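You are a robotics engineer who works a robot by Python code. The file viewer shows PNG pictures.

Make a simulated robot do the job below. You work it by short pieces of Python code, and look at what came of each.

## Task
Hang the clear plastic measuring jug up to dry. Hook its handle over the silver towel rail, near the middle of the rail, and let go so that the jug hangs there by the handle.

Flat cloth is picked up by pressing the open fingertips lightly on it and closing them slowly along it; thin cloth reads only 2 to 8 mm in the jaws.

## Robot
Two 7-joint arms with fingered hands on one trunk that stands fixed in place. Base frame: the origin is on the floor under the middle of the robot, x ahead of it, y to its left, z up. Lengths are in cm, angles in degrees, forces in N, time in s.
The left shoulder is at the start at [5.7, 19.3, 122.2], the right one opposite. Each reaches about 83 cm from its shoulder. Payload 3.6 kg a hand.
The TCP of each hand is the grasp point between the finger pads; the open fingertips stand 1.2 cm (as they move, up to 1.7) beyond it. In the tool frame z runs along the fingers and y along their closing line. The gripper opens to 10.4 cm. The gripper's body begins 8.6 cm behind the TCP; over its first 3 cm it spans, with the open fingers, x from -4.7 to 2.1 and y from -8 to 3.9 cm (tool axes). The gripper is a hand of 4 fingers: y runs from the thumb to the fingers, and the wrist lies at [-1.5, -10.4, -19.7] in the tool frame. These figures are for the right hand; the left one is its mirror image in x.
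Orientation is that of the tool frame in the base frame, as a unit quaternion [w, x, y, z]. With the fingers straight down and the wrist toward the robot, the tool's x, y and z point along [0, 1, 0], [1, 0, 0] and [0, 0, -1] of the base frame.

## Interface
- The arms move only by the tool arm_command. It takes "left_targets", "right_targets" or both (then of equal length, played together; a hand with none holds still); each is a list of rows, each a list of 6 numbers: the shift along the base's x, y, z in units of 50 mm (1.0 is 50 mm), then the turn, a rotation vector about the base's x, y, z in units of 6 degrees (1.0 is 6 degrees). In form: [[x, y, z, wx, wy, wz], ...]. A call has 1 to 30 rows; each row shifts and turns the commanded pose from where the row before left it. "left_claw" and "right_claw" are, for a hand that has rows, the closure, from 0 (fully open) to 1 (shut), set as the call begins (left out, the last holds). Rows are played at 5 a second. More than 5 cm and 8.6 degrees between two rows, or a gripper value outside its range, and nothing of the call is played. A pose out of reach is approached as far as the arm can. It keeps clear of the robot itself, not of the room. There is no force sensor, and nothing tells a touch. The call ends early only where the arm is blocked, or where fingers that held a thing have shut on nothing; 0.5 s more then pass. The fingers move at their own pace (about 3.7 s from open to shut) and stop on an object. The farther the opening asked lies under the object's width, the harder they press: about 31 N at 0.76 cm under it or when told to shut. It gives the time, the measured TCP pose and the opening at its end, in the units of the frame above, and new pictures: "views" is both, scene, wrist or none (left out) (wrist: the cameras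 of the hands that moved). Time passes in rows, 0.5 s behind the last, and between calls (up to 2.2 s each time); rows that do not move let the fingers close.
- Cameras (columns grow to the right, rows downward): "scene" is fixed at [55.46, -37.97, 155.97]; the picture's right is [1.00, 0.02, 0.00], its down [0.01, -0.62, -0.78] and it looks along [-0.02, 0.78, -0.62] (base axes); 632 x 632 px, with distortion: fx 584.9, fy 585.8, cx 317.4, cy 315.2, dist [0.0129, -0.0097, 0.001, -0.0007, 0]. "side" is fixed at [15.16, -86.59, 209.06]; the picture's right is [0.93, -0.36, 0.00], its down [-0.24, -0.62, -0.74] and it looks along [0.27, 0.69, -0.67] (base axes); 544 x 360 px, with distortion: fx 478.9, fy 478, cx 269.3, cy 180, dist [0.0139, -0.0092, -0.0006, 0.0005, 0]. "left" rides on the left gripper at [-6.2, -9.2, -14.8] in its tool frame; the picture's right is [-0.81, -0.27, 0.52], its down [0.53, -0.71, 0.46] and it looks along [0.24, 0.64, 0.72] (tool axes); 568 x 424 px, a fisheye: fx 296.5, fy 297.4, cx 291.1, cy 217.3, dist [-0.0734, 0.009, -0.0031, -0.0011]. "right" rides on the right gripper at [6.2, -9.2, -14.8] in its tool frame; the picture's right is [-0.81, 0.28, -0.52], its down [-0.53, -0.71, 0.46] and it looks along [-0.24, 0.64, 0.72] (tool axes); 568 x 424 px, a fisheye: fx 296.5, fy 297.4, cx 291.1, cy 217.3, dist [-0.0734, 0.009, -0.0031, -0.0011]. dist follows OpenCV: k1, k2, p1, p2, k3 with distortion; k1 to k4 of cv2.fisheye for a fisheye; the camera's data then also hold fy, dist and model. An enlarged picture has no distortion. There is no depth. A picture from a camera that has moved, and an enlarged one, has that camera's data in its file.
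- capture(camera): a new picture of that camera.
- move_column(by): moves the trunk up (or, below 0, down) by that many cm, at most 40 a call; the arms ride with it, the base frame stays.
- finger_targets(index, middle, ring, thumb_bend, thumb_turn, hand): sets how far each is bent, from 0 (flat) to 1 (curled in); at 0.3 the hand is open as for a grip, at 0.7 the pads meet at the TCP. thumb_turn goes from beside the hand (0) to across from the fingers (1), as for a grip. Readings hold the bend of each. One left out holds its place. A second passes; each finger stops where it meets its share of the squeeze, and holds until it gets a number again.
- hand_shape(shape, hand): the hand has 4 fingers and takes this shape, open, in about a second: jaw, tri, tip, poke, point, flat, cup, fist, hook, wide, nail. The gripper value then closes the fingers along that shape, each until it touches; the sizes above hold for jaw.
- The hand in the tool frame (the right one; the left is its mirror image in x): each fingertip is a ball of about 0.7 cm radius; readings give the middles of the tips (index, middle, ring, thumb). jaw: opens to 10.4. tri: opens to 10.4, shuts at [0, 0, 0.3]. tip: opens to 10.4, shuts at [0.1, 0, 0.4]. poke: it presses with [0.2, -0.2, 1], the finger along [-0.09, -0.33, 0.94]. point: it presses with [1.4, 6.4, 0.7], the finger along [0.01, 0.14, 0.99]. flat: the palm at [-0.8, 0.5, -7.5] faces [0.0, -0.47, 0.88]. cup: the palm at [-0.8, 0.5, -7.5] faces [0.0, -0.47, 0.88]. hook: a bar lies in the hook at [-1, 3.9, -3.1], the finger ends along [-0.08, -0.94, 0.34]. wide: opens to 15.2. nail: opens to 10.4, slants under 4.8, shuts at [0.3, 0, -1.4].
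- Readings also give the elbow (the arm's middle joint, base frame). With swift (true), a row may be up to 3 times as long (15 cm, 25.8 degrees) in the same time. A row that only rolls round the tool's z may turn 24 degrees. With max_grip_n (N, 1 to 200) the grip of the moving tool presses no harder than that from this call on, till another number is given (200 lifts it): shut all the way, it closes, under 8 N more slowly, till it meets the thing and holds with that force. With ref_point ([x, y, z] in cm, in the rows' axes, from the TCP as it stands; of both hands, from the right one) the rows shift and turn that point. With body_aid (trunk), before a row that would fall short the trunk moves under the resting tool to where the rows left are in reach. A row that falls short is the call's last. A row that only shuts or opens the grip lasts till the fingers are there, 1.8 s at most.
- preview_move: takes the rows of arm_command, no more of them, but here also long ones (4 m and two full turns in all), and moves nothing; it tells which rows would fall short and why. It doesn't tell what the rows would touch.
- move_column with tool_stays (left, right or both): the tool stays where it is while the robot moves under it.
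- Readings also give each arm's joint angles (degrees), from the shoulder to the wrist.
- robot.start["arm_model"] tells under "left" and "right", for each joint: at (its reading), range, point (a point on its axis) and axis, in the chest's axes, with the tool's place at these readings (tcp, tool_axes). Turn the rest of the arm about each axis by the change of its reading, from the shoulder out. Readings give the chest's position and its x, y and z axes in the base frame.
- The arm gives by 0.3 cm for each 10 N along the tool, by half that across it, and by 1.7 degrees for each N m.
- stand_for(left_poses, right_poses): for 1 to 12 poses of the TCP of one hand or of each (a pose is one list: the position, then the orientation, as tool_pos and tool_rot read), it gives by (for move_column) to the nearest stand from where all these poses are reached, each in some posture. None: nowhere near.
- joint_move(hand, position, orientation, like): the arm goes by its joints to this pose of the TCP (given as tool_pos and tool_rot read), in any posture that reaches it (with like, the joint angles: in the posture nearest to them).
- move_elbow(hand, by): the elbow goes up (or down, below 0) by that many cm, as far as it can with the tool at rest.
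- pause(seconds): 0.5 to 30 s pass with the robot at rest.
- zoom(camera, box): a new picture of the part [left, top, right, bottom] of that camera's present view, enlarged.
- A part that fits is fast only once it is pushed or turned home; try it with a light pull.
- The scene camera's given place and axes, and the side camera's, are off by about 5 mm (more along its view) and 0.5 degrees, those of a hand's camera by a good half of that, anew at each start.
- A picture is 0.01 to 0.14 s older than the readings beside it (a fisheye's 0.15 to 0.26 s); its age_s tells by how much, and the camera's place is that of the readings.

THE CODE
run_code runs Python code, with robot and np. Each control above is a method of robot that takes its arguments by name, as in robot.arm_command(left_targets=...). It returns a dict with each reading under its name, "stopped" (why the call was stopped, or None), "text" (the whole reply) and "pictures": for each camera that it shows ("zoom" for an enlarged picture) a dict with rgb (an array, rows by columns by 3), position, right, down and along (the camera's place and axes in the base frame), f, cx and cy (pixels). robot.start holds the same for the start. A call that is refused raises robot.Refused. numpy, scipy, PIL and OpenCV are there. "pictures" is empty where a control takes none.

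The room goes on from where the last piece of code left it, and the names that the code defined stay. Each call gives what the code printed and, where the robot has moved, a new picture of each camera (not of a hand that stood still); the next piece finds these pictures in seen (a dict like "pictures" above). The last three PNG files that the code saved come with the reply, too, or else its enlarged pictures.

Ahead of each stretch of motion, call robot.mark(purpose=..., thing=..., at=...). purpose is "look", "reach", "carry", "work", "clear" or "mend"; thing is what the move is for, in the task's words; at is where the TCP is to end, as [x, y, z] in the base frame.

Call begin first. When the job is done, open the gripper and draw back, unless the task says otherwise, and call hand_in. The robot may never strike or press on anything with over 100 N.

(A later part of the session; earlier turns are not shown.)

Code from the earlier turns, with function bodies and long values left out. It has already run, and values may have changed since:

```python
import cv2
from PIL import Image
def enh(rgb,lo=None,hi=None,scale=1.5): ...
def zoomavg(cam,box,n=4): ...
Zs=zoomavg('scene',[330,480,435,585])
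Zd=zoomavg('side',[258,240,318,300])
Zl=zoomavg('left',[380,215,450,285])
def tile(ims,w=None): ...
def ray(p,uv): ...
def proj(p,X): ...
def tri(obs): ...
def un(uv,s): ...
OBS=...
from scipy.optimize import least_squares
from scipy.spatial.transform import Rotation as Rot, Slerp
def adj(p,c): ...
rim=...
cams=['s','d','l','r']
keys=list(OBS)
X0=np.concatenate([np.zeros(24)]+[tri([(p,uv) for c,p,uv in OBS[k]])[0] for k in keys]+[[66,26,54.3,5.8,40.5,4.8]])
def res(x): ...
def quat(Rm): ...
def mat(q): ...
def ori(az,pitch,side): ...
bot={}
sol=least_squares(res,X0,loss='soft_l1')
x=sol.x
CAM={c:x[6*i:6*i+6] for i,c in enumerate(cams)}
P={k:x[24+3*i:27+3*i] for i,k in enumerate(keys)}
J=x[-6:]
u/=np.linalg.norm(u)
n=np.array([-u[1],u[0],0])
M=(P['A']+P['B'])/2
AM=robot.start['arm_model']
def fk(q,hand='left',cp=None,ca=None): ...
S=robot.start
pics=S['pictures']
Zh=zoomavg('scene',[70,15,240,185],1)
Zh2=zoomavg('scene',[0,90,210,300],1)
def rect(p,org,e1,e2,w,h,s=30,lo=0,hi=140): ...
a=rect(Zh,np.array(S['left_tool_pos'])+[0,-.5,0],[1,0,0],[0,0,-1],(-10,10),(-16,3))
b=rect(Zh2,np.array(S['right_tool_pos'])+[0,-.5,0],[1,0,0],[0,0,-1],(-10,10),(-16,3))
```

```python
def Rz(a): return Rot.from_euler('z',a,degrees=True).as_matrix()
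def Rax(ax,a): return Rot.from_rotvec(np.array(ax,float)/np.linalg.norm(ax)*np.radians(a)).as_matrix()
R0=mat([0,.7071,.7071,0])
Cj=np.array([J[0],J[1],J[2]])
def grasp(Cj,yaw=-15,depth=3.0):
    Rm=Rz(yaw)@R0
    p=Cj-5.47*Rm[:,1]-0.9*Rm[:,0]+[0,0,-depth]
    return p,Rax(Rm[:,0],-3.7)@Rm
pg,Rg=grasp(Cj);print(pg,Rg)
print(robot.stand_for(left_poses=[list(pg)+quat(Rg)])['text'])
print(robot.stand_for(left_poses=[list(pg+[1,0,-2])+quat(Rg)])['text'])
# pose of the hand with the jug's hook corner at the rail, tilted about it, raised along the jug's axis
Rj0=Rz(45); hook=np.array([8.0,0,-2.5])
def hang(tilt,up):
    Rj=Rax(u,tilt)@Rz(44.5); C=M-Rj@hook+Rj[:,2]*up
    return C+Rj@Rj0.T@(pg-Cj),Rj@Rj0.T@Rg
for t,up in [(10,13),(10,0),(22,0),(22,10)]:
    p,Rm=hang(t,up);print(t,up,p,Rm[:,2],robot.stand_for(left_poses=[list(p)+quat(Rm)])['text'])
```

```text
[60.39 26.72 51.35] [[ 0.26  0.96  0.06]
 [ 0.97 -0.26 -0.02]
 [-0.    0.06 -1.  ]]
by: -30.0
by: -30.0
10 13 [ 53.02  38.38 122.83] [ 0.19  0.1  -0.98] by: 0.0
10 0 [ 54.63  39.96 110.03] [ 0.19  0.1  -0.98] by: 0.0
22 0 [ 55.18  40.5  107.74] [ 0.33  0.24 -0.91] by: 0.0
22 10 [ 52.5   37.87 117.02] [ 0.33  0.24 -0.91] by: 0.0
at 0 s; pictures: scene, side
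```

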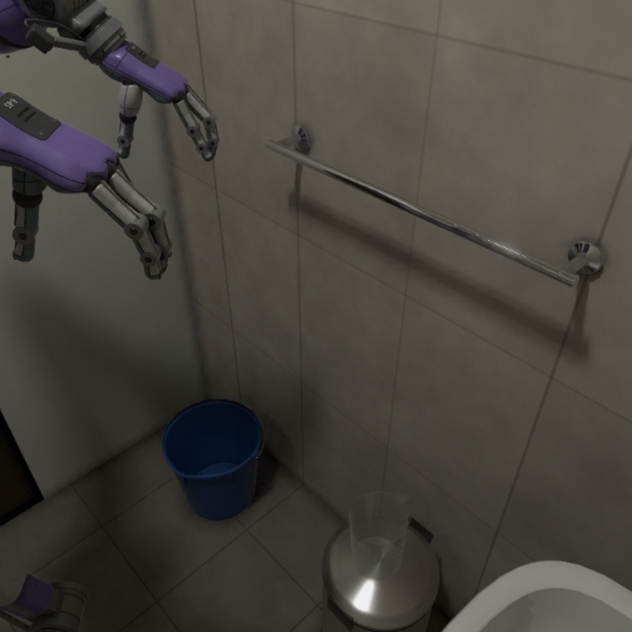

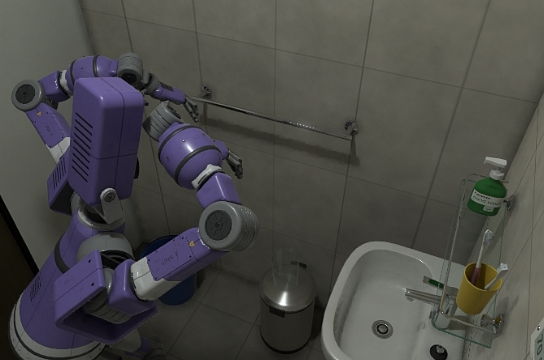

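```python
robot.mark(purpose='reach',thing='clear plastic measuring jug',at=[float(v) for v in pg])
r=robot.move_column(by=-30); print(r['text'])
def rows_to(p0,R0_,way,step=3.0,ang=5.0,ease=True):
    # smooth path through waypoints [(p,R),...]
    from scipy.interpolate import PchipInterpolator
    ps=[np.array(p0,float)]+[np.array(w[0],float) for w in way]; Rs=Rot.from_matrix([R0_]+[w[1] for w in way])
    seg=[max(np.linalg.norm(ps[i+1]-ps[i])/step,np.degrees((Rs[i+1]*Rs[i].inv()).magnitude())/ang,1e-3) for i in range(len(way))]
    s=np.r_[0,np.cumsum(seg)]; N=int(np.ceil(s[-1]))+(2 if ease else 0)
    w=np.ones(N)
    if ease and N>=4: w[0]=w[-1]=.33; w[1]=w[-2]=.7
    t=np.clip(np.r_[0,np.cumsum(w)]/w.sum()*s[-1],0,s[-1])
    pp=PchipInterpolator(s,ps)(t); RR=Slerp(s,Rs)(t)
    return [[float(v) for v in np.r_[(pp[i+1]-pp[i])/5,np.degrees((RR[i+1]*RR[i].inv()).as_rotvec())/6]] for i in range(N)]
def cur(r): return np.array(r['left_tool_pos']),mat(r['left_tool_rot'])
rows=rows_to(*cur(r),[(pg+[-3,1,20],Rg),(pg-Rg[:,2]*9,Rg),(pg,Rg)])
print(len(rows),robot.preview_move(left_targets=rows)['text'])
```

```text
time: 2.5
left_tool_pos: [33.1, 38.08, 107.07]
left_tool_rot: [0.001, 0.707, 0.707, 0.002]
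left_gripper_width: 10.38
left_shape: jaw
left_bend: [0.3, 0.3, 0.3, 0.3, 0.97]
left_fingertips: [[-0.64, 5.82, 0.24], [1.11, 5.92, 0.33], [2.77, 6.03, -0.04], [0.01, -5.87, 0.17]]
left_joint angles: [89.9, 128.6, -27.4, 127.7, 118.1, -65.6, 16.0]
left_elbow: [-5.03, 44.45, 119.14]
right_tool_pos: [38.77, 3.7, 107.49]
right_tool_rot: [-0.063, 0.703, 0.705, -0.065]
right_gripper_width: 10.35
right_shape: jaw
right_bend: [0.3, 0.3, 0.3, 0.3, 0.97]
right_fingertips: [[0.6, 5.8, 0.28], [-1.06, 5.85, 0.35], [-2.85, 5.93, -0.01], [0.01, -5.92, 0.15]]
right_joint angles: [146.5, 14.8, -67.4, 111.5, -86.3, 111.7, -83.7]
right_elbow: [36.96, -24.35, 119.13]
right hand out of reach, approached as far as the arm can: row 1 (row 1: the arm would meet the robot's body; short by 14.4 cm and 0.0 degrees)
trunk travel left (down, up): [-29.5, 24.1]
chest position: [7.08, -0.06, 107.67]
chest axes: [[0.8244, 0.0, -0.5661], [0.0, 1.0, 0.0], [0.5661, 0.0, 0.8244]]
the right hand was carried 3.4 cm aside
24 every row is in reach
left fingertips at the last pose, as now bent (base frame): [[65.8, 24.7, 51.3], [66.4, 26.3, 51.3], [66.9, 27.9, 51.7], [54.7, 28.3, 50.7]]
at 2 s; pictures: scene, right, left, side
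```

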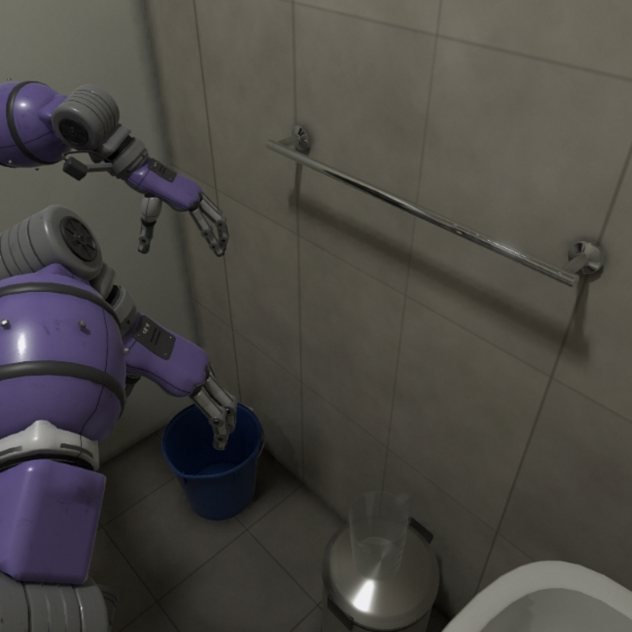

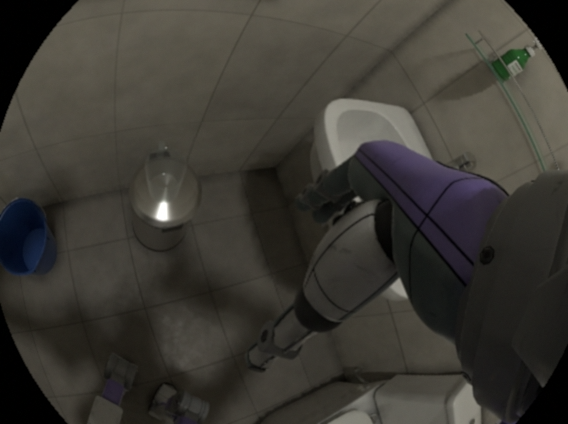

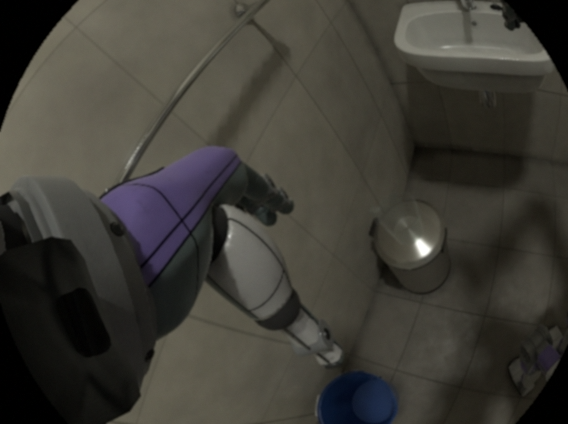

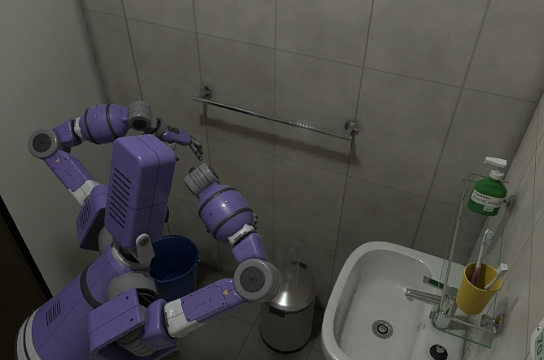

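```python
print(robot.preview_move(left_targets=rows_to(*cur(r),[(pg+[-3,1,20],Rg),(pg-Rg[:,2]*9,Rg),(pg+[.7,0,-1.2],Rg)]))['text'])
Zl2=zoomavg('left',[365,195,445,275],1); Zr2=zoomavg('right',[128,140,198,210],1)
robot.mark(purpose='reach',thing='clear plastic measuring jug',at=[float(v) for v in pg])
rows=rows_to(*cur(r),[(pg+[-3,1,20],Rg),(pg-Rg[:,2]*8,Rg)],step=3.5)
r=robot.arm_command(left_targets=rows,left_claw=0.5); print(r['text'])
```

```text
every row is in reach
left fingertips at the last pose, as now bent (base frame): [[66.5, 24.7, 50.1], [67.1, 26.3, 50.0], [67.6, 27.9, 50.4], [55.4, 28.3, 49.5]]
time: 6.8
left_tool_pos: [59.78, 26.94, 59.33]
left_tool_rot: [0.025, 0.792, 0.61, 0.017]
left_gripper_width: 5.13
left_shape: jaw
left_bend: [0.5, 0.5, 0.5, 0.5, 1.0]
left_fingertips: [[-0.58, 3.24, 0.46], [1.1, 3.29, 0.41], [2.62, 3.47, -0.02], [-0.03, -3.37, 0.27]]
left_joint angles: [-66.5, 135.6, 48.4, 77.1, 10.1, -12.4, 98.1]
left_elbow: [31.99, 39.58, 100.29]
right_tool_pos: [38.64, 3.69, 107.44]
right_tool_rot: [-0.063, 0.703, 0.705, -0.065]
right_gripper_width: 10.35
right_shape: jaw
right_bend: [0.3, 0.3, 0.3, 0.3, 0.97]
right_fingertips: [[0.6, 5.8, 0.28], [-1.06, 5.85, 0.35], [-2.85, 5.93, -0.01], [0.01, -5.92, 0.15]]
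right_joint angles: [146.3, 14.8, -67.5, 111.5, -86.3, 111.6, -83.6]
right_elbow: [37.02, -24.81, 119.11]
left joints allow a turn about the tool's z of: [40.0, -50.0]
trunk travel left (down, up): [-29.5, 24.1]
chest position: [7.08, -0.06, 107.69]
chest axes: [[0.8244, 0.0, -0.566], [0.0, 1.0, 0.0], [0.566, 0.0, 0.8244]]
at 7 s; pictures: scene, left, side, 050_zoom.png, 051_zoom.png
```

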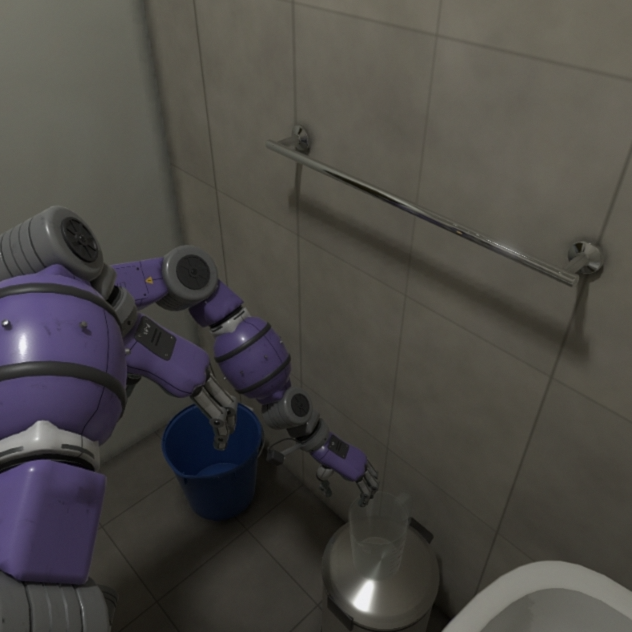

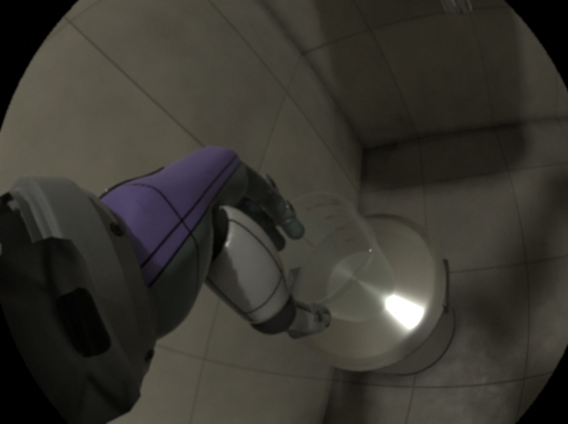

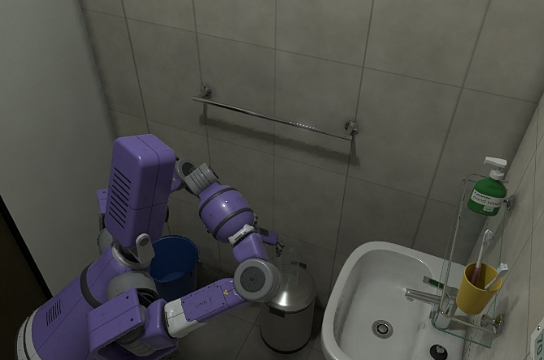

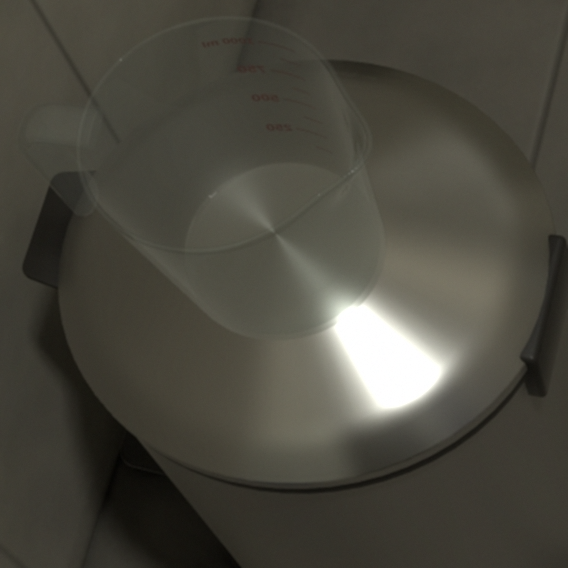

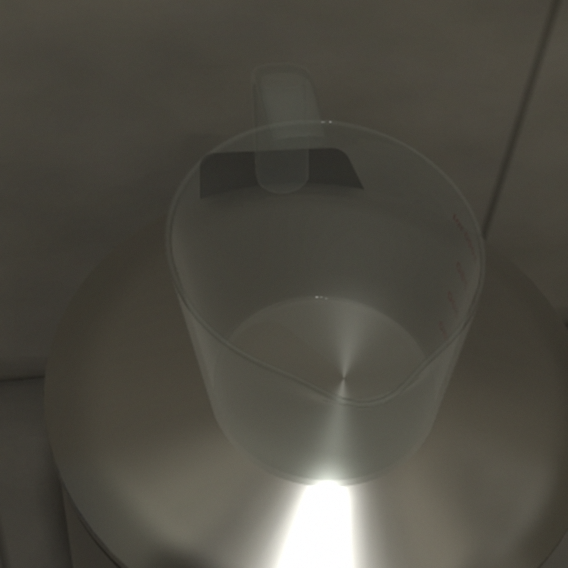

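```python
def jugpts():
    t=np.radians(np.arange(0,360,6)); L=[]
    L.append(np.c_[5.8*np.cos(t),5.8*np.sin(t),0*t]); L.append(np.c_[4.8*np.cos(t),4.8*np.sin(t),0*t-14.1])
    L.append(np.array([[-6.65,0,-.57],[9.27,0,-12.0],[5.78,0,-1.3]]))
    return L
def over(p,C,Rj,lo=None,hi=None,s=1.5,extra=None):
    im=enh(p['rgb'],lo,hi,s).copy()
    for k,L in enumerate(jugpts()):
        for uv in (proj(p,C+L@Rj.T)+.5)*s-.5: cv2.circle(im,(int(round(uv[0])),int(round(uv[1]))),1 if k!=2 else 3,(255,0,0) if k!=2 else (0,255,255),-1)
    if extra is not None:
        for uv in (proj(p,extra)+.5)*s-.5: cv2.circle(im,(int(round(uv[0])),int(round(uv[1]))),2,(0,255,0),-1)
    return im
Zl3=zoomavg('left',[250,175,420,345],1)
Zs3=zoomavg('scene',[300,450,440,590],1)
cr=robot.capture(camera='right')['pictures']['right']; c=proj(cr,Cj)[0]
Zr3=zoomavg('right',[int(c[0]-50),int(c[1]-40),int(c[0]+40),int(c[1]+50)],1)
p,Rm=cur(r); tips=p+np.array(r['left_fingertips'])@Rm.T; ex=np.vstack([tips,P['lid']])
Image.fromarray(over(Zl3,Cj,Rj0,extra=ex)).save('a.png')
Image.fromarray(over(adj(Zs3,CAM['s']),Cj,Rj0,20,90,extra=ex)).save('b.png')
Image.fromarray(over(adj(Zr3,CAM['r']),Cj,Rj0,20,90,extra=ex)).save('c.png')
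```

```text
at 7 s; pictures: a.png, b.png, c.png
```

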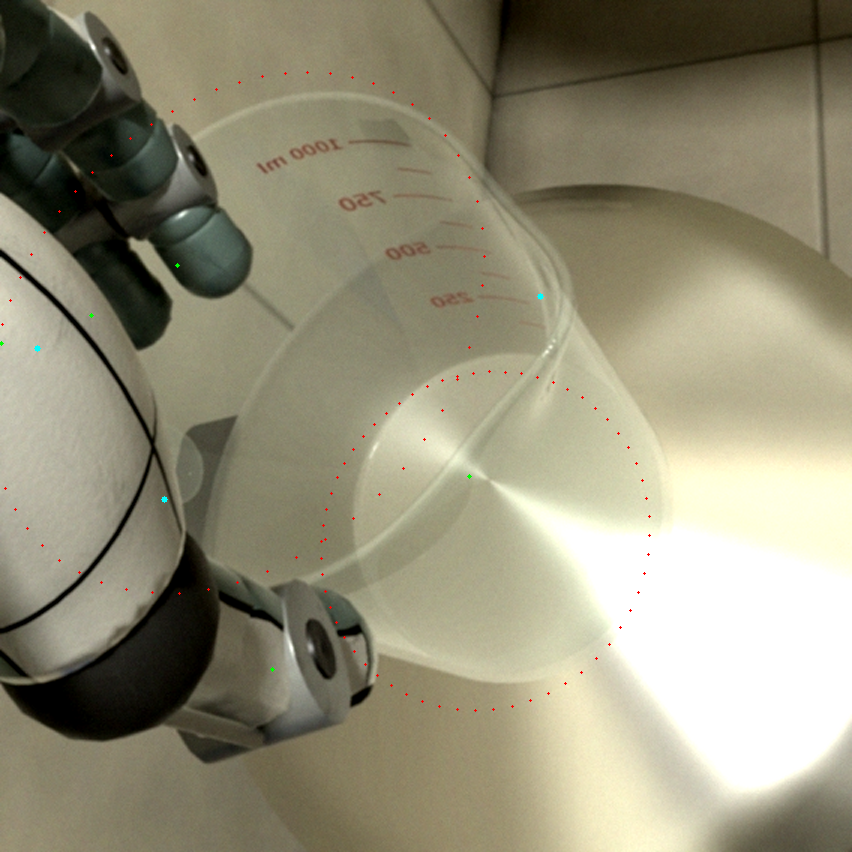

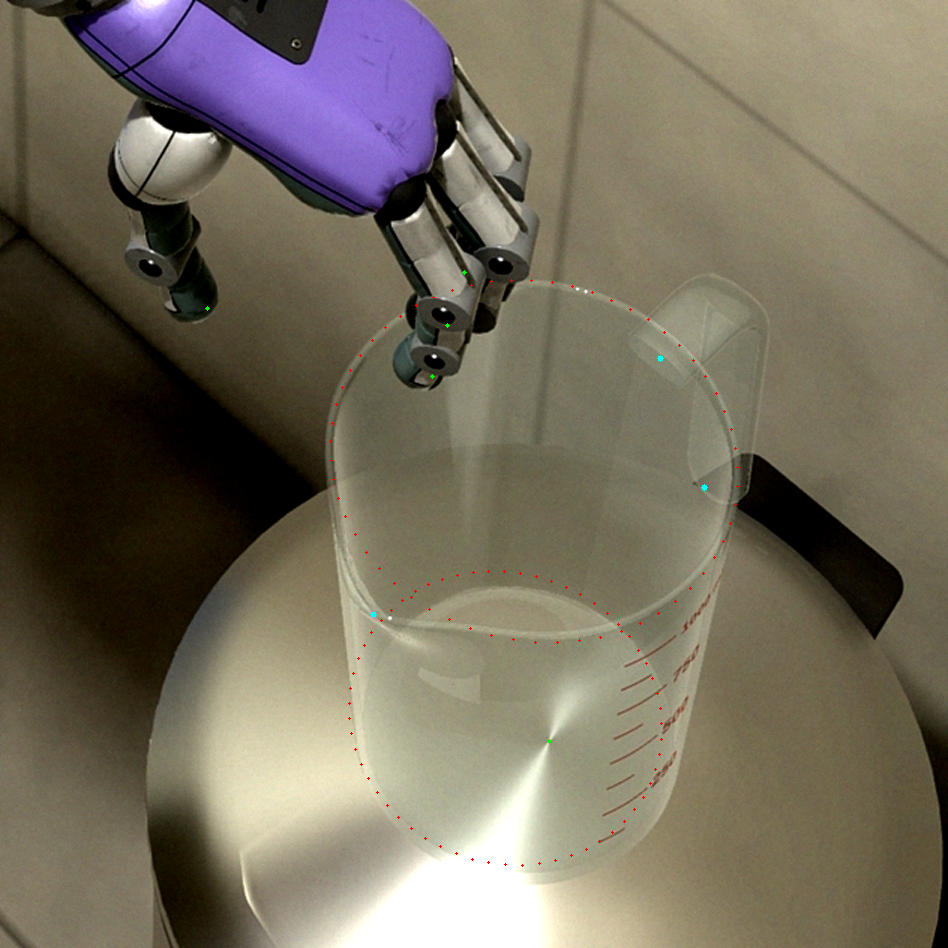

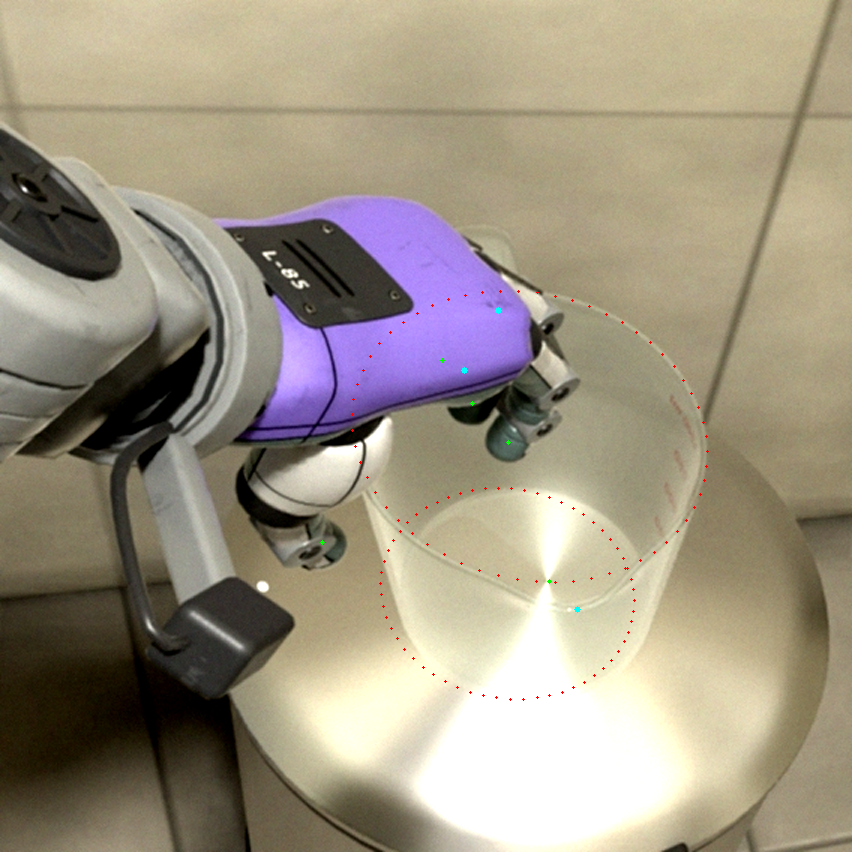

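```python
def adj2(p,c):
    q=dict(p); B=np.c_[p['right'],p['down'],p['along']]
    q['position']=p['position']+B@c[:3]; B=B@Rot.from_rotvec(np.radians(c[3:6])).as_matrix()
    q['right'],q['down'],q['along']=B.T
    return q
O=dict((k,list(v)) for k,v in OBS.items())
O['lid']+=[('l',Zl3,un((489,480),1.5)),('r',Zr3,un((546,582),1.5)),('l',Zl2,(274,232)),('r',Zr2,(343,378))]
O['spout']+=[('l',Zl3,un((570,305),1.5)),('r',Zr3,un((572,608),1.5)),('l',Zl2,(367,148)),('r',Zr2,(368,401))]
O['htip']+=[('l',Zl3,un((195,480),1.5)),('r',Zr2,(282,191))]
O['m1000']=[('l',Zl3,un((409,145),1.5)),('s',Zs,un((562,617),1.5)),('d',Zd,un((793,467),2.5))]
O['m1000b']=[('l',Zl3,un((349,142),1.5)),('s',Zs,un((631,578),1.5))]
O['m250']=[('l',Zl3,un((530,302),1.5)),('s',Zs,un((533,817),1.5)),('d',Zd,un((781,649),2.5))]
O['m250b']=[('l',Zl3,un((478,297),1.5)),('s',Zs,un((593,780),1.5)),('l',Zl,un((419,214),1.5))]
KN=[('l',Zl3,un((207,255),1.5),tips[0]),('r',Zr3,un((507,440),1.5),tips[0]),('r',Zr3,un((323,545),1.5),tips[3]),('s',Zs3,un((418,364),1.5),tips[0]),('s',Zs3,un((192,298),1.5),tips[3])]
RIM=[(c,)+v for c,v in rim.items()]+[('l',Zl3,1.5,[(205,137),(260,108),(330,96),(400,108),(320,577)]),('r',Zr3,1.5,[(600,307),(670,364),(705,450),(685,525),(368,492)])]
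keys=list(O)
X0=np.concatenate([np.zeros(24)]+[tri([(p,uv) for c,p,uv in O[k]])[0] for k in keys]+[[66,26,54.3,5.8,0,0]])
def res(x):
    C={c:x[6*i:6*i+6] for i,c in enumerate(cams)}
    P={k:x[24+3*i:27+3*i] for i,k in enumerate(keys)}
    J=x[-6:]; r=[]
    for c in cams:
        s=1 if c in 'sd' else .6
        r+=list(C[c][:3]/(np.array([.35,.35,.6])*s))+list(C[c][3:]/(.35*s))
    for k in keys:
        sg={'lid':.06,'spout':.2,'htip':.2,'hroot':.12}.get(k,.08)
        for c,p,uv in O[k]:
            o,d=ray(adj2(p,C[c]),uv); r+=list(np.cross(P[k]-o,d)/sg)
    for c,p,uv,X in KN:
        o,d=ray(adj2(p,C[c]),uv); r+=list(np.cross(X-o,d)/.12)
    nz=np.array([J[4],J[5],1])
    for c,p,s,pts in RIM:
        q=adj2(p,C[c])
        for uv in pts:
            o,d=ray(q,un(uv,s)); X=o+d*((J[:3]-o)@nz)/(d@nz); r.append((np.linalg.norm(X-J[:3])-J[3])/.1)
    for k in ['A','Apost','Afl','Bpost','Bfl']: r.append((P[k][2]-P['B'][2])/.05)
    return np.array(r)
sol=least_squares(res,X0,loss='soft_l1'); x=sol.x
CAM={c:x[6*i:6*i+6] for i,c in enumerate(cams)}
P={k:x[24+3*i:27+3*i] for i,k in enumerate(keys)}; J=x[-6:]
print(sol.cost,len(sol.fun));print(CAM);print(P);print(J,np.degrees(J[4:]))
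u=P['B']-P['A'];u[2]=0;u/=np.linalg.norm(u);n=np.array([-u[1],u[0],0]);M=(P['A']+P['B'])/2
print(u,n,np.degrees(np.arctan2(n[1],n[0])),M)
Cj=J[:3].copy(); zj=np.array([J[4],J[5],1]);zj/=np.linalg.norm(zj); xj=P['hroot']-P['spout'];xj-=zj*(xj@zj);xj/=np.linalg.norm(xj);Rj0=np.c_[xj,np.cross(zj,xj),zj]
JP={k:Rj0.T@(P[k]-Cj) for k in ['lid','spout','htip','hroot','m1000','m1000b','m250','m250b']}
for k,v in JP.items(): print(k,v,np.hypot(*v[:2]))
print(Rj0)
```

```text
30.939147425148853 263
{'s': array([ 0.2 ,  0.62, -0.51, -0.04,  0.09,  0.11]), 'd': array([-0.03, -0.08, -0.41, -0.04,  0.35,  0.26]), 'l': array([-0.66,  0.14, -0.54,  0.25, -0.02,  0.26]), 'r': array([-0.03,  0.05,  0.04, -0.11, -0.17, -0.  ])}
{'lid': array([67.82, 25.6 , 38.76]), 'spout': array([61.69, 21.66, 52.63]), 'htip': array([73.43, 32.61, 41.21]), 'hroot': array([70.58, 30.58, 51.82]), 'B': array([ 87.57,  23.03, 112.29]), 'Bpost': array([ 90.08,  28.24, 112.27]), 'Bfl': array([ 90.99,  29.15, 112.28]), 'A': array([ 44.44,  66.66, 112.28]), 'Apost': array([ 49.72,  69.1 , 112.29]), 'Afl': array([ 50.58,  69.81, 112.29]), 'm1000': array([68.81, 21.04, 51.19]), 'm1000b': array([70.32, 21.96, 51.14]), 'm250': array([68.83, 21.09, 42.8 ]), 'm250b': array([70.22, 22.01, 42.71])}
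[66.41 26.49 53.09  5.89 -0.03  0.02] [-1.64  1.2 ]
[ 0.7  -0.71  0.  ] [0.71 0.7  0.  ] 44.67200981321292 [ 66.01  44.84 112.29]
lid [  0.29  -1.12 -14.38] 1.1551004733424508
spout [-6.75 -0.03 -0.43] 6.750853258458703
htip [  9.23  -0.25 -11.95] 9.232153804483522
hroot [ 5.84 -0.03 -1.3 ] 5.837841672201875
m1000 [-2.19 -5.47 -2.08] 5.895754421912457
m1000b [-0.47 -5.89 -2.16] 5.909331646575506
m250 [ -2.18  -5.15 -10.47] 5.5970453910899245
m250b [ -0.55  -5.49 -10.58] 5.522386067323905
[[ 0.7  -0.71 -0.03]
 [ 0.71  0.7   0.02]
 [ 0.01 -0.04  1.  ]]
at 7 s; pictures: none, as the robot has not moved
```

```python
Ry=Rz(-15)@R0
pg=Cj-5.6*Ry[:,1]-0.85*Ry[:,0]+[0,0,-3.1]; print(pg)
rows=rows_to(*cur(r),[(pg,Rg)],step=2.0)
pv=robot.preview_move(left_targets=rows)['text'];print(pv)
assert 'every row is in reach' in pv
robot.mark(purpose='reach',thing='clear plastic measuring jug',at=[float(v) for v in pg])
r=robot.arm_command(left_targets=rows); print(r['text'])
assert np.linalg.norm(cur(r)[0]-pg)<.5
r=robot.arm_command(left_targets=[[0]*6]*2,left_claw=1.0); print(r['text'])
Z=zoomavg('left',[230,140,450,360],1);Image.fromarray(over(adj2(Z,CAM['l']),Cj,Rj0)).save('a.png')
Z=zoomavg('scene',[300,450,440,590],1);Image.fromarray(over(adj2(Z,CAM['s']),Cj,Rj0,20,90)).save('b.png')
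```

```text
[60.78 27.12 49.99]
left hand would fall short: row 4, 5, 6, 7 (row 4: joint 1, 2 at its end (1 is at the shoulder); short by 1.7 cm and 0.0 degrees; another posture of the arm reaches the last pose; with body_aid the robot looks for a place from which the rows are in reach)
left fingertips at the last pose, as now bent (base frame): [[64.0, 25.6, 49.8], [64.4, 27.2, 49.8], [64.9, 28.8, 50.2], [57.7, 27.9, 49.4]]
Traceback (most recent call last):
  File "code14", line 5, in <module>
    assert 'every row is in reach' in pv
           ^^^^^^^^^^^^^^^^^^^^^^^^^^^^^
AssertionError
at 7 s; pictures: scene, side
```

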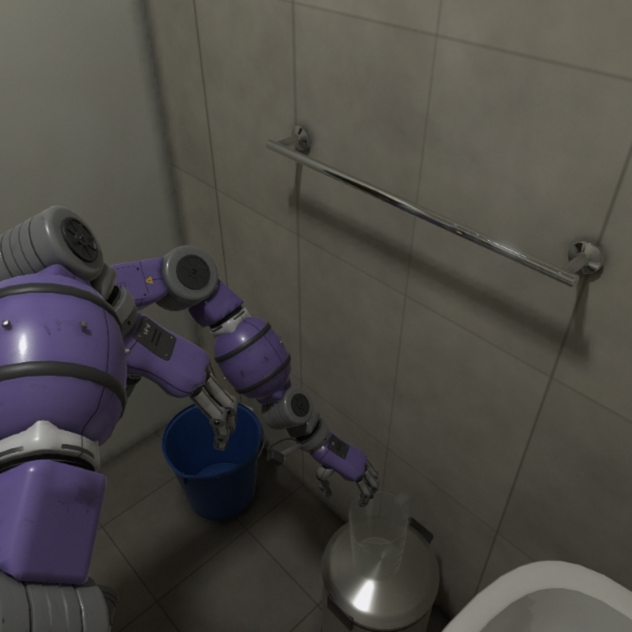

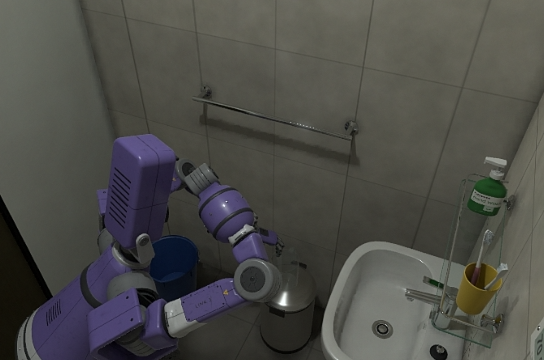

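```python
robot.mark(purpose='reach',thing='clear plastic measuring jug',at=[float(v) for v in pg])
r=robot.move_column(by=-5); print(r['text'])
rows=rows_to(*cur(r),[(pg,Rg)],step=2.0)
pv=robot.preview_move(left_targets=rows)['text'];print(pv)
```

```text
time: 8.0
left_tool_pos: [59.95, 26.8, 54.4]
left_tool_rot: [0.024, 0.793, 0.609, 0.017]
left_gripper_width: 5.13
left_shape: jaw
left_bend: [0.5, 0.5, 0.5, 0.5, 1.0]
left_fingertips: [[-0.58, 3.24, 0.46], [1.1, 3.29, 0.41], [2.62, 3.47, -0.02], [-0.03, -3.37, 0.27]]
left_joint angles: [-66.1, 133.5, 52.2, 78.9, 13.4, -13.9, 91.6]
left_elbow: [31.66, 40.13, 94.89]
right_tool_pos: [38.66, 3.71, 102.47]
right_tool_rot: [-0.063, 0.703, 0.705, -0.065]
right_gripper_width: 10.35
right_shape: jaw
right_bend: [0.3, 0.3, 0.3, 0.3, 0.97]
right_fingertips: [[0.6, 5.8, 0.28], [-1.06, 5.85, 0.35], [-2.85, 5.93, -0.01], [0.01, -5.92, 0.15]]
right_joint angles: [146.0, 13.4, -64.0, 113.2, -87.2, 115.3, -81.4]
right_elbow: [38.3, -23.74, 113.1]
trunk travel left (down, up): [-24.5, 29.1]
chest position: [8.06, 0.08, 103.15]
chest axes: [[0.7993, 0.0, -0.6009], [0.0, 1.0, 0.0001], [0.6009, -0.0001, 0.7993]]
every row is in reach
left fingertips at the last pose, as now bent (base frame): [[63.8, 25.8, 49.7], [64.2, 27.4, 49.7], [64.7, 28.9, 50.1], [57.5, 28.1, 49.3]]
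at 8 s; pictures: scene, right, left, side
```

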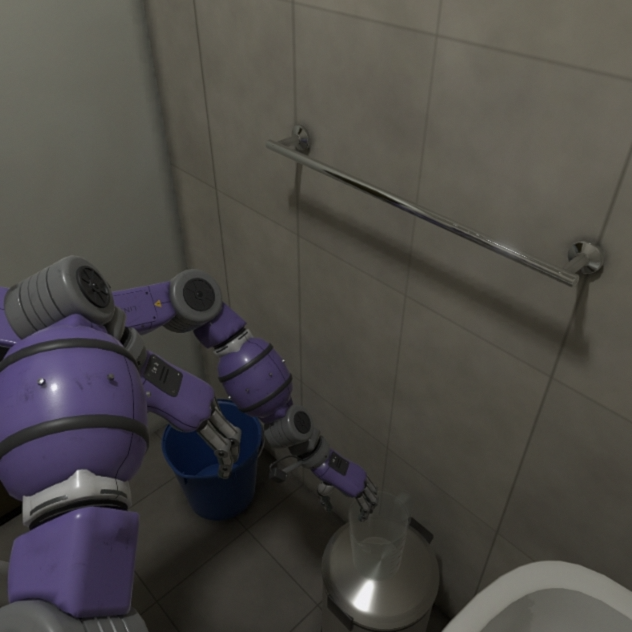

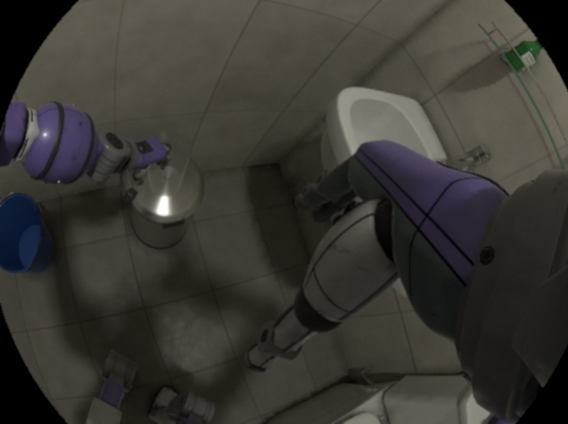

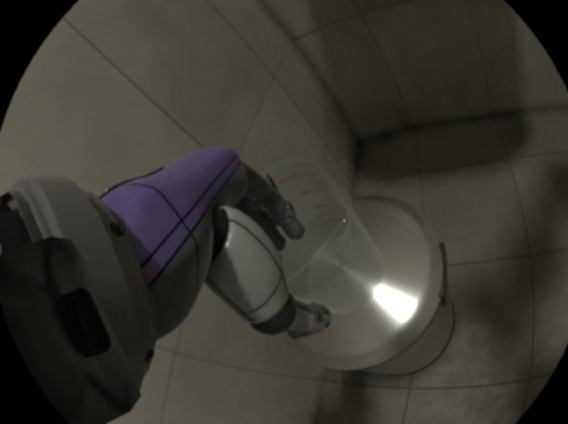

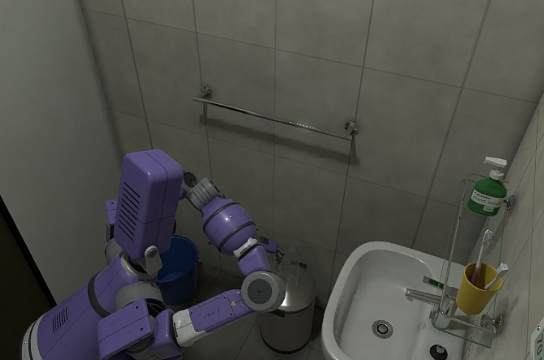

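```python
robot.mark(purpose='reach',thing='clear plastic measuring jug',at=[float(v) for v in pg])
r=robot.arm_command(left_targets=rows); print(r['text'])
assert np.linalg.norm(cur(r)[0]-pg)<.6
r=robot.arm_command(left_targets=[[0]*6]*2,left_claw=1.0); print(r['text'])
Z=zoomavg('left',[230,110,450,330],1);Image.fromarray(over(adj2(Z,CAM['l']),Cj,Rj0)).save('a.png')
Z=zoomavg('scene',[300,450,440,590],1);Image.fromarray(over(adj2(Z,CAM['s']),Cj,Rj0,20,90)).save('b.png')
```

```text
time: 9.3
left_tool_pos: [60.9, 27.21, 49.92]
left_tool_rot: [0.026, 0.792, 0.609, 0.021]
left_gripper_width: 5.13
left_shape: jaw
left_bend: [0.5, 0.5, 0.5, 0.5, 1.0]
left_fingertips: [[-0.58, 3.24, 0.46], [1.1, 3.29, 0.41], [2.62, 3.47, -0.02], [-0.03, -3.37, 0.27]]
left_joint angles: [-66.4, 144.9, 36.3, 66.6, -35.8, -12.6, 154.4]
left_elbow: [35.03, 35.57, 93.36]
right_tool_pos: [38.74, 3.58, 102.42]
right_tool_rot: [-0.063, 0.703, 0.705, -0.066]
right_gripper_width: 10.35
right_shape: jaw
right_bend: [0.3, 0.3, 0.3, 0.3, 0.97]
right_fingertips: [[0.6, 5.8, 0.28], [-1.06, 5.85, 0.35], [-2.85, 5.93, -0.01], [0.01, -5.92, 0.15]]
right_joint angles: [146.1, 13.4, -63.9, 113.1, -87.2, 115.3, -81.5]
right_elbow: [38.21, -24.04, 113.11]
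left joints allow a turn about the tool's z of: [0.0, 0.0]
trunk travel left (down, up): [-24.5, 29.1]
chest position: [8.1, 0.11, 102.96]
chest axes: [[0.7985, 0.0, -0.6019], [0.0, 1.0, 0.0], [0.6019, 0.0, 0.7985]]
time: 12.4
left_tool_pos: [60.91, 27.19, 49.97]
left_tool_rot: [0.027, 0.792, 0.61, 0.021]
left_gripper_width: 0.0
left_shape: jaw
left_bend: [0.71, 0.71, 0.7, 0.68, 1.0]
left_fingertips: [[-0.63, 0.52, 0.38], [1.0, 0.31, 0.3], [2.72, 0.82, -0.18], [-0.14, -0.73, 0.17]]
left_joint angles: [-66.3, 144.9, 36.2, 66.8, -35.5, -12.8, 154.2]
left_elbow: [34.92, 35.95, 93.25]
right_tool_pos: [38.73, 3.59, 102.44]
right_tool_rot: [-0.063, 0.703, 0.705, -0.065]
right_gripper_width: 10.35
right_shape: jaw
right_bend: [0.3, 0.3, 0.3, 0.3, 0.97]
right_fingertips: [[0.6, 5.8, 0.28], [-1.06, 5.85, 0.35], [-2.85, 5.93, -0.01], [0.01, -5.92, 0.15]]
right_joint angles: [146.1, 13.3, -63.9, 113.1, -87.2, 115.3, -81.5]
right_elbow: [38.48, -23.97, 113.01]
left joints allow a turn about the tool's z of: [0.0, 0.0]
trunk travel left (down, up): [-24.5, 29.1]
chest position: [8.1, 0.11, 102.96]
chest axes: [[0.7986, 0.0, -0.6019], [0.0, 1.0, 0.0], [0.6019, 0.0, 0.7986]]
at 12 s; pictures: scene, left, side, a.png, b.png
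```

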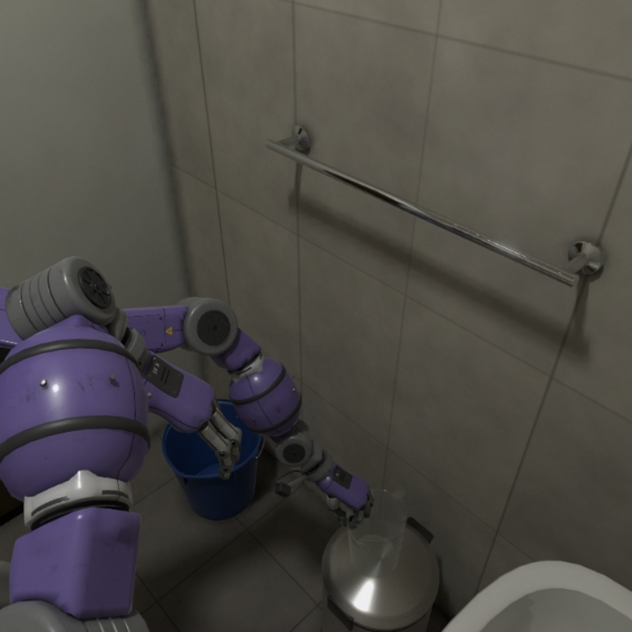

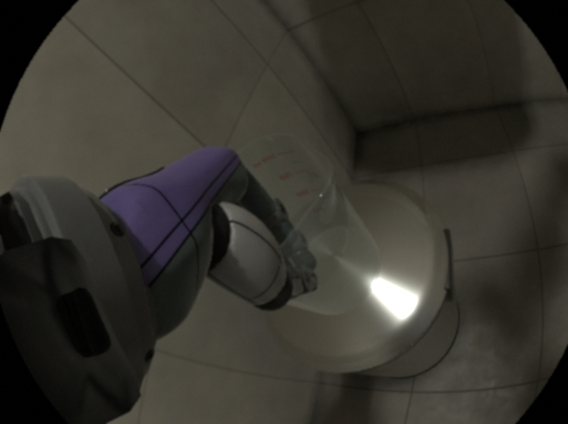

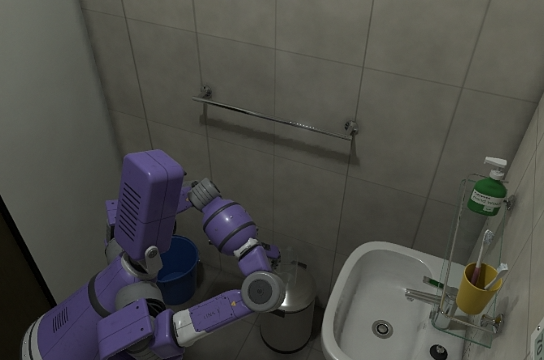

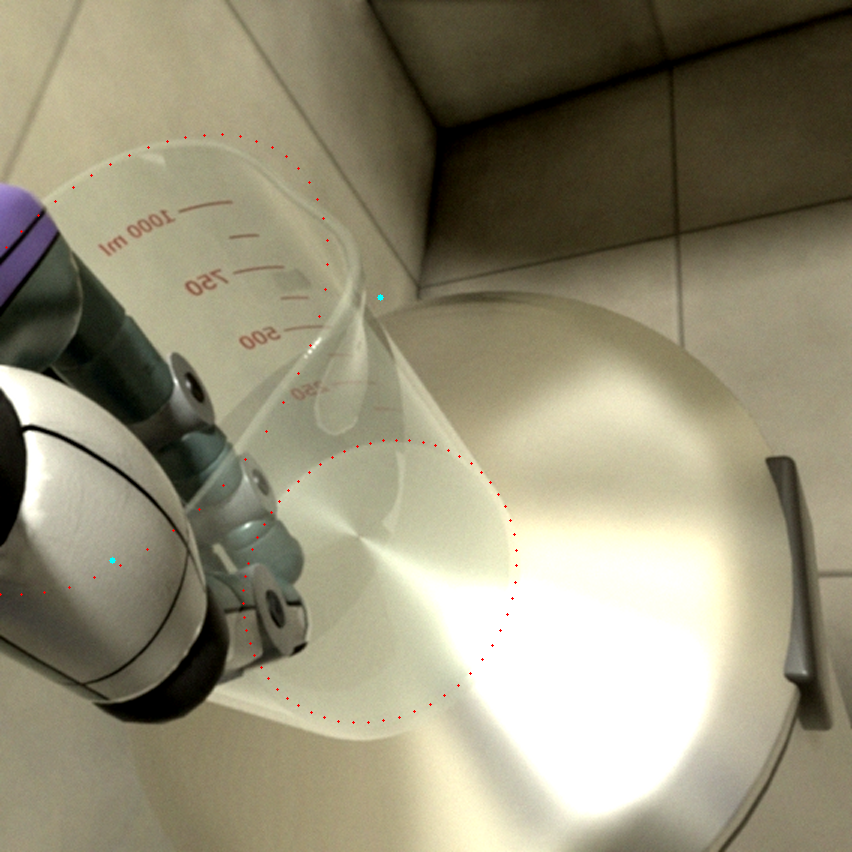

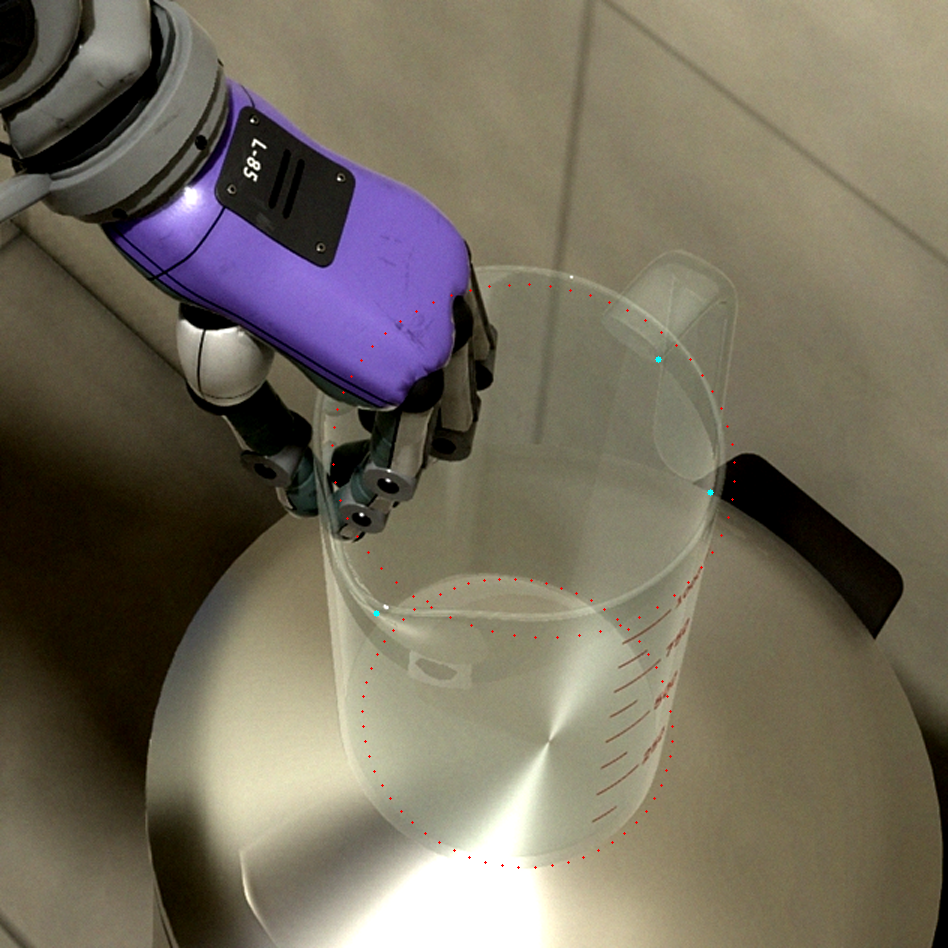

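```python
pg,Rg=cur(r)
Rj1=Rz(4)@Rj0; Cj1=Cj+[-.4,.7,0]
Tj_p,Tj_R=Rg.T@(Cj1-pg),Rg.T@Rj1   # jug in the tool frame
azn=np.degrees(np.arctan2(n[1],n[0]))
def hang(tilt,up,back=0,hook=np.array([7.4,0,-2.6])):
    Rj=Rax(u,tilt)@Rz(azn); C=M-Rj@hook+Rj[:,2]*up-n*back
    Rt=Rj@Tj_R.T
    return C-Rt@Tj_p,Rt
lift=(pg+[-1.5,.5,14],Rg)
way=[lift,hang(8,13,6),hang(8,12),hang(8,1),hang(22,0),hang(22,8)]
for w in way: print(w[0])
rows=rows_to(pg,Rg,way,step=5,ang=8,ease=False);print(len(rows))
print(robot.preview_move(left_targets=rows)['text'])
rows=rows_to(pg,Rg,[lift],step=2.0)
pv=robot.preview_move(left_targets=rows)['text'];print(pv)
assert 'every row is in reach' in pv
robot.mark(purpose='carry',thing='clear plastic measuring jug',at=[float(v) for v in hang(22,0)[0]])
r=robot.arm_command(left_targets=rows); print(r['text'])
def jugnow(r):
    p,Rm=cur(r); return p+Rm@Tj_p,Rm@Tj_R
def zoomat(cam,X,half):
    c=robot.capture(camera=cam)['pictures'][cam]; uv=proj(c,X)[0]; H,W=c['rgb'].shape[:2]
    b=[max(0,int(uv[0]-half)),max(0,int(uv[1]-half)),min(W,int(uv[0]+half)),min(H,int(uv[1]+half))]
    return zoomavg(cam,b,1)
C,Rj=jugnow(r)
Z=zoomavg('left',[230,110,450,330],1);Image.fromarray(over(adj2(Z,CAM['l']),C,Rj)).save('a.png')
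Z=zoomat('scene',C-[0,0,4],70);Image.fromarray(over(adj2(Z,CAM['s']),C,Rj,20,90)).save('b.png')
```

```text
[59.41 27.69 63.97]
[ 50.13  34.73 123.3 ]
[ 54.5   39.05 122.31]
[ 55.58  40.12 111.42]
[ 56.23  40.76 107.92]
[ 54.1   38.65 115.34]
22
left hand would fall short: row 7 (row 7: joint 2 at its end (1 is at the shoulder); short by 5.0 cm and 0.0 degrees; another posture of the arm reaches the last pose; with body_aid the robot looks for a place from which the rows are in reach)
left fingertips at the last pose, as now bent (base frame): [[54.3, 38.0, 114.7], [54.6, 39.5, 115.3], [55.3, 40.7, 116.5], [53.3, 38.9, 114.9]]
every row is in reach
left fingertips at the last pose, as now bent (base frame): [[59.6, 27.0, 63.5], [59.8, 28.6, 63.6], [60.7, 30.1, 64.1], [58.5, 27.8, 63.6]]
time: 14.9
left_tool_pos: [59.26, 27.75, 63.95]
left_tool_rot: [0.026, 0.792, 0.609, 0.019]
left_gripper_width: 0.0
left_shape: jaw
left_bend: [0.7, 0.71, 0.71, 0.68, 1.0]
left_fingertips: [[-0.66, 0.61, 0.4], [1.39, 0.08, 0.33], [2.73, 0.36, -0.21], [-0.18, -0.71, 0.19]]
left_joint angles: [-34.3, 139.6, 18.2, 95.0, -12.0, -14.6, 136.8]
left_elbow: [33.93, 38.89, 106.82]
right_tool_pos: [38.75, 3.6, 102.43]
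right_tool_rot: [-0.063, 0.703, 0.705, -0.066]
right_gripper_width: 10.35
right_shape: jaw
right_bend: [0.3, 0.3, 0.3, 0.3, 0.97]
right_fingertips: [[0.6, 5.8, 0.28], [-1.06, 5.85, 0.35], [-2.85, 5.93, -0.01], [0.01, -5.92, 0.15]]
right_joint angles: [146.0, 13.4, -63.9, 113.1, -87.2, 115.3, -81.5]
right_elbow: [38.48, -23.97, 113.01]
left joints allow a turn about the tool's z of: [90.0, -110.0]
trunk travel left (down, up): [-24.5, 29.1]
chest position: [8.11, 0.11, 102.99]
chest axes: [[0.7987, 0.0, -0.6018], [0.0, 1.0, 0.0], [0.6018, 0.0, 0.7987]]
at 15 s; pictures: scene, left, side, a.png, b.png
```

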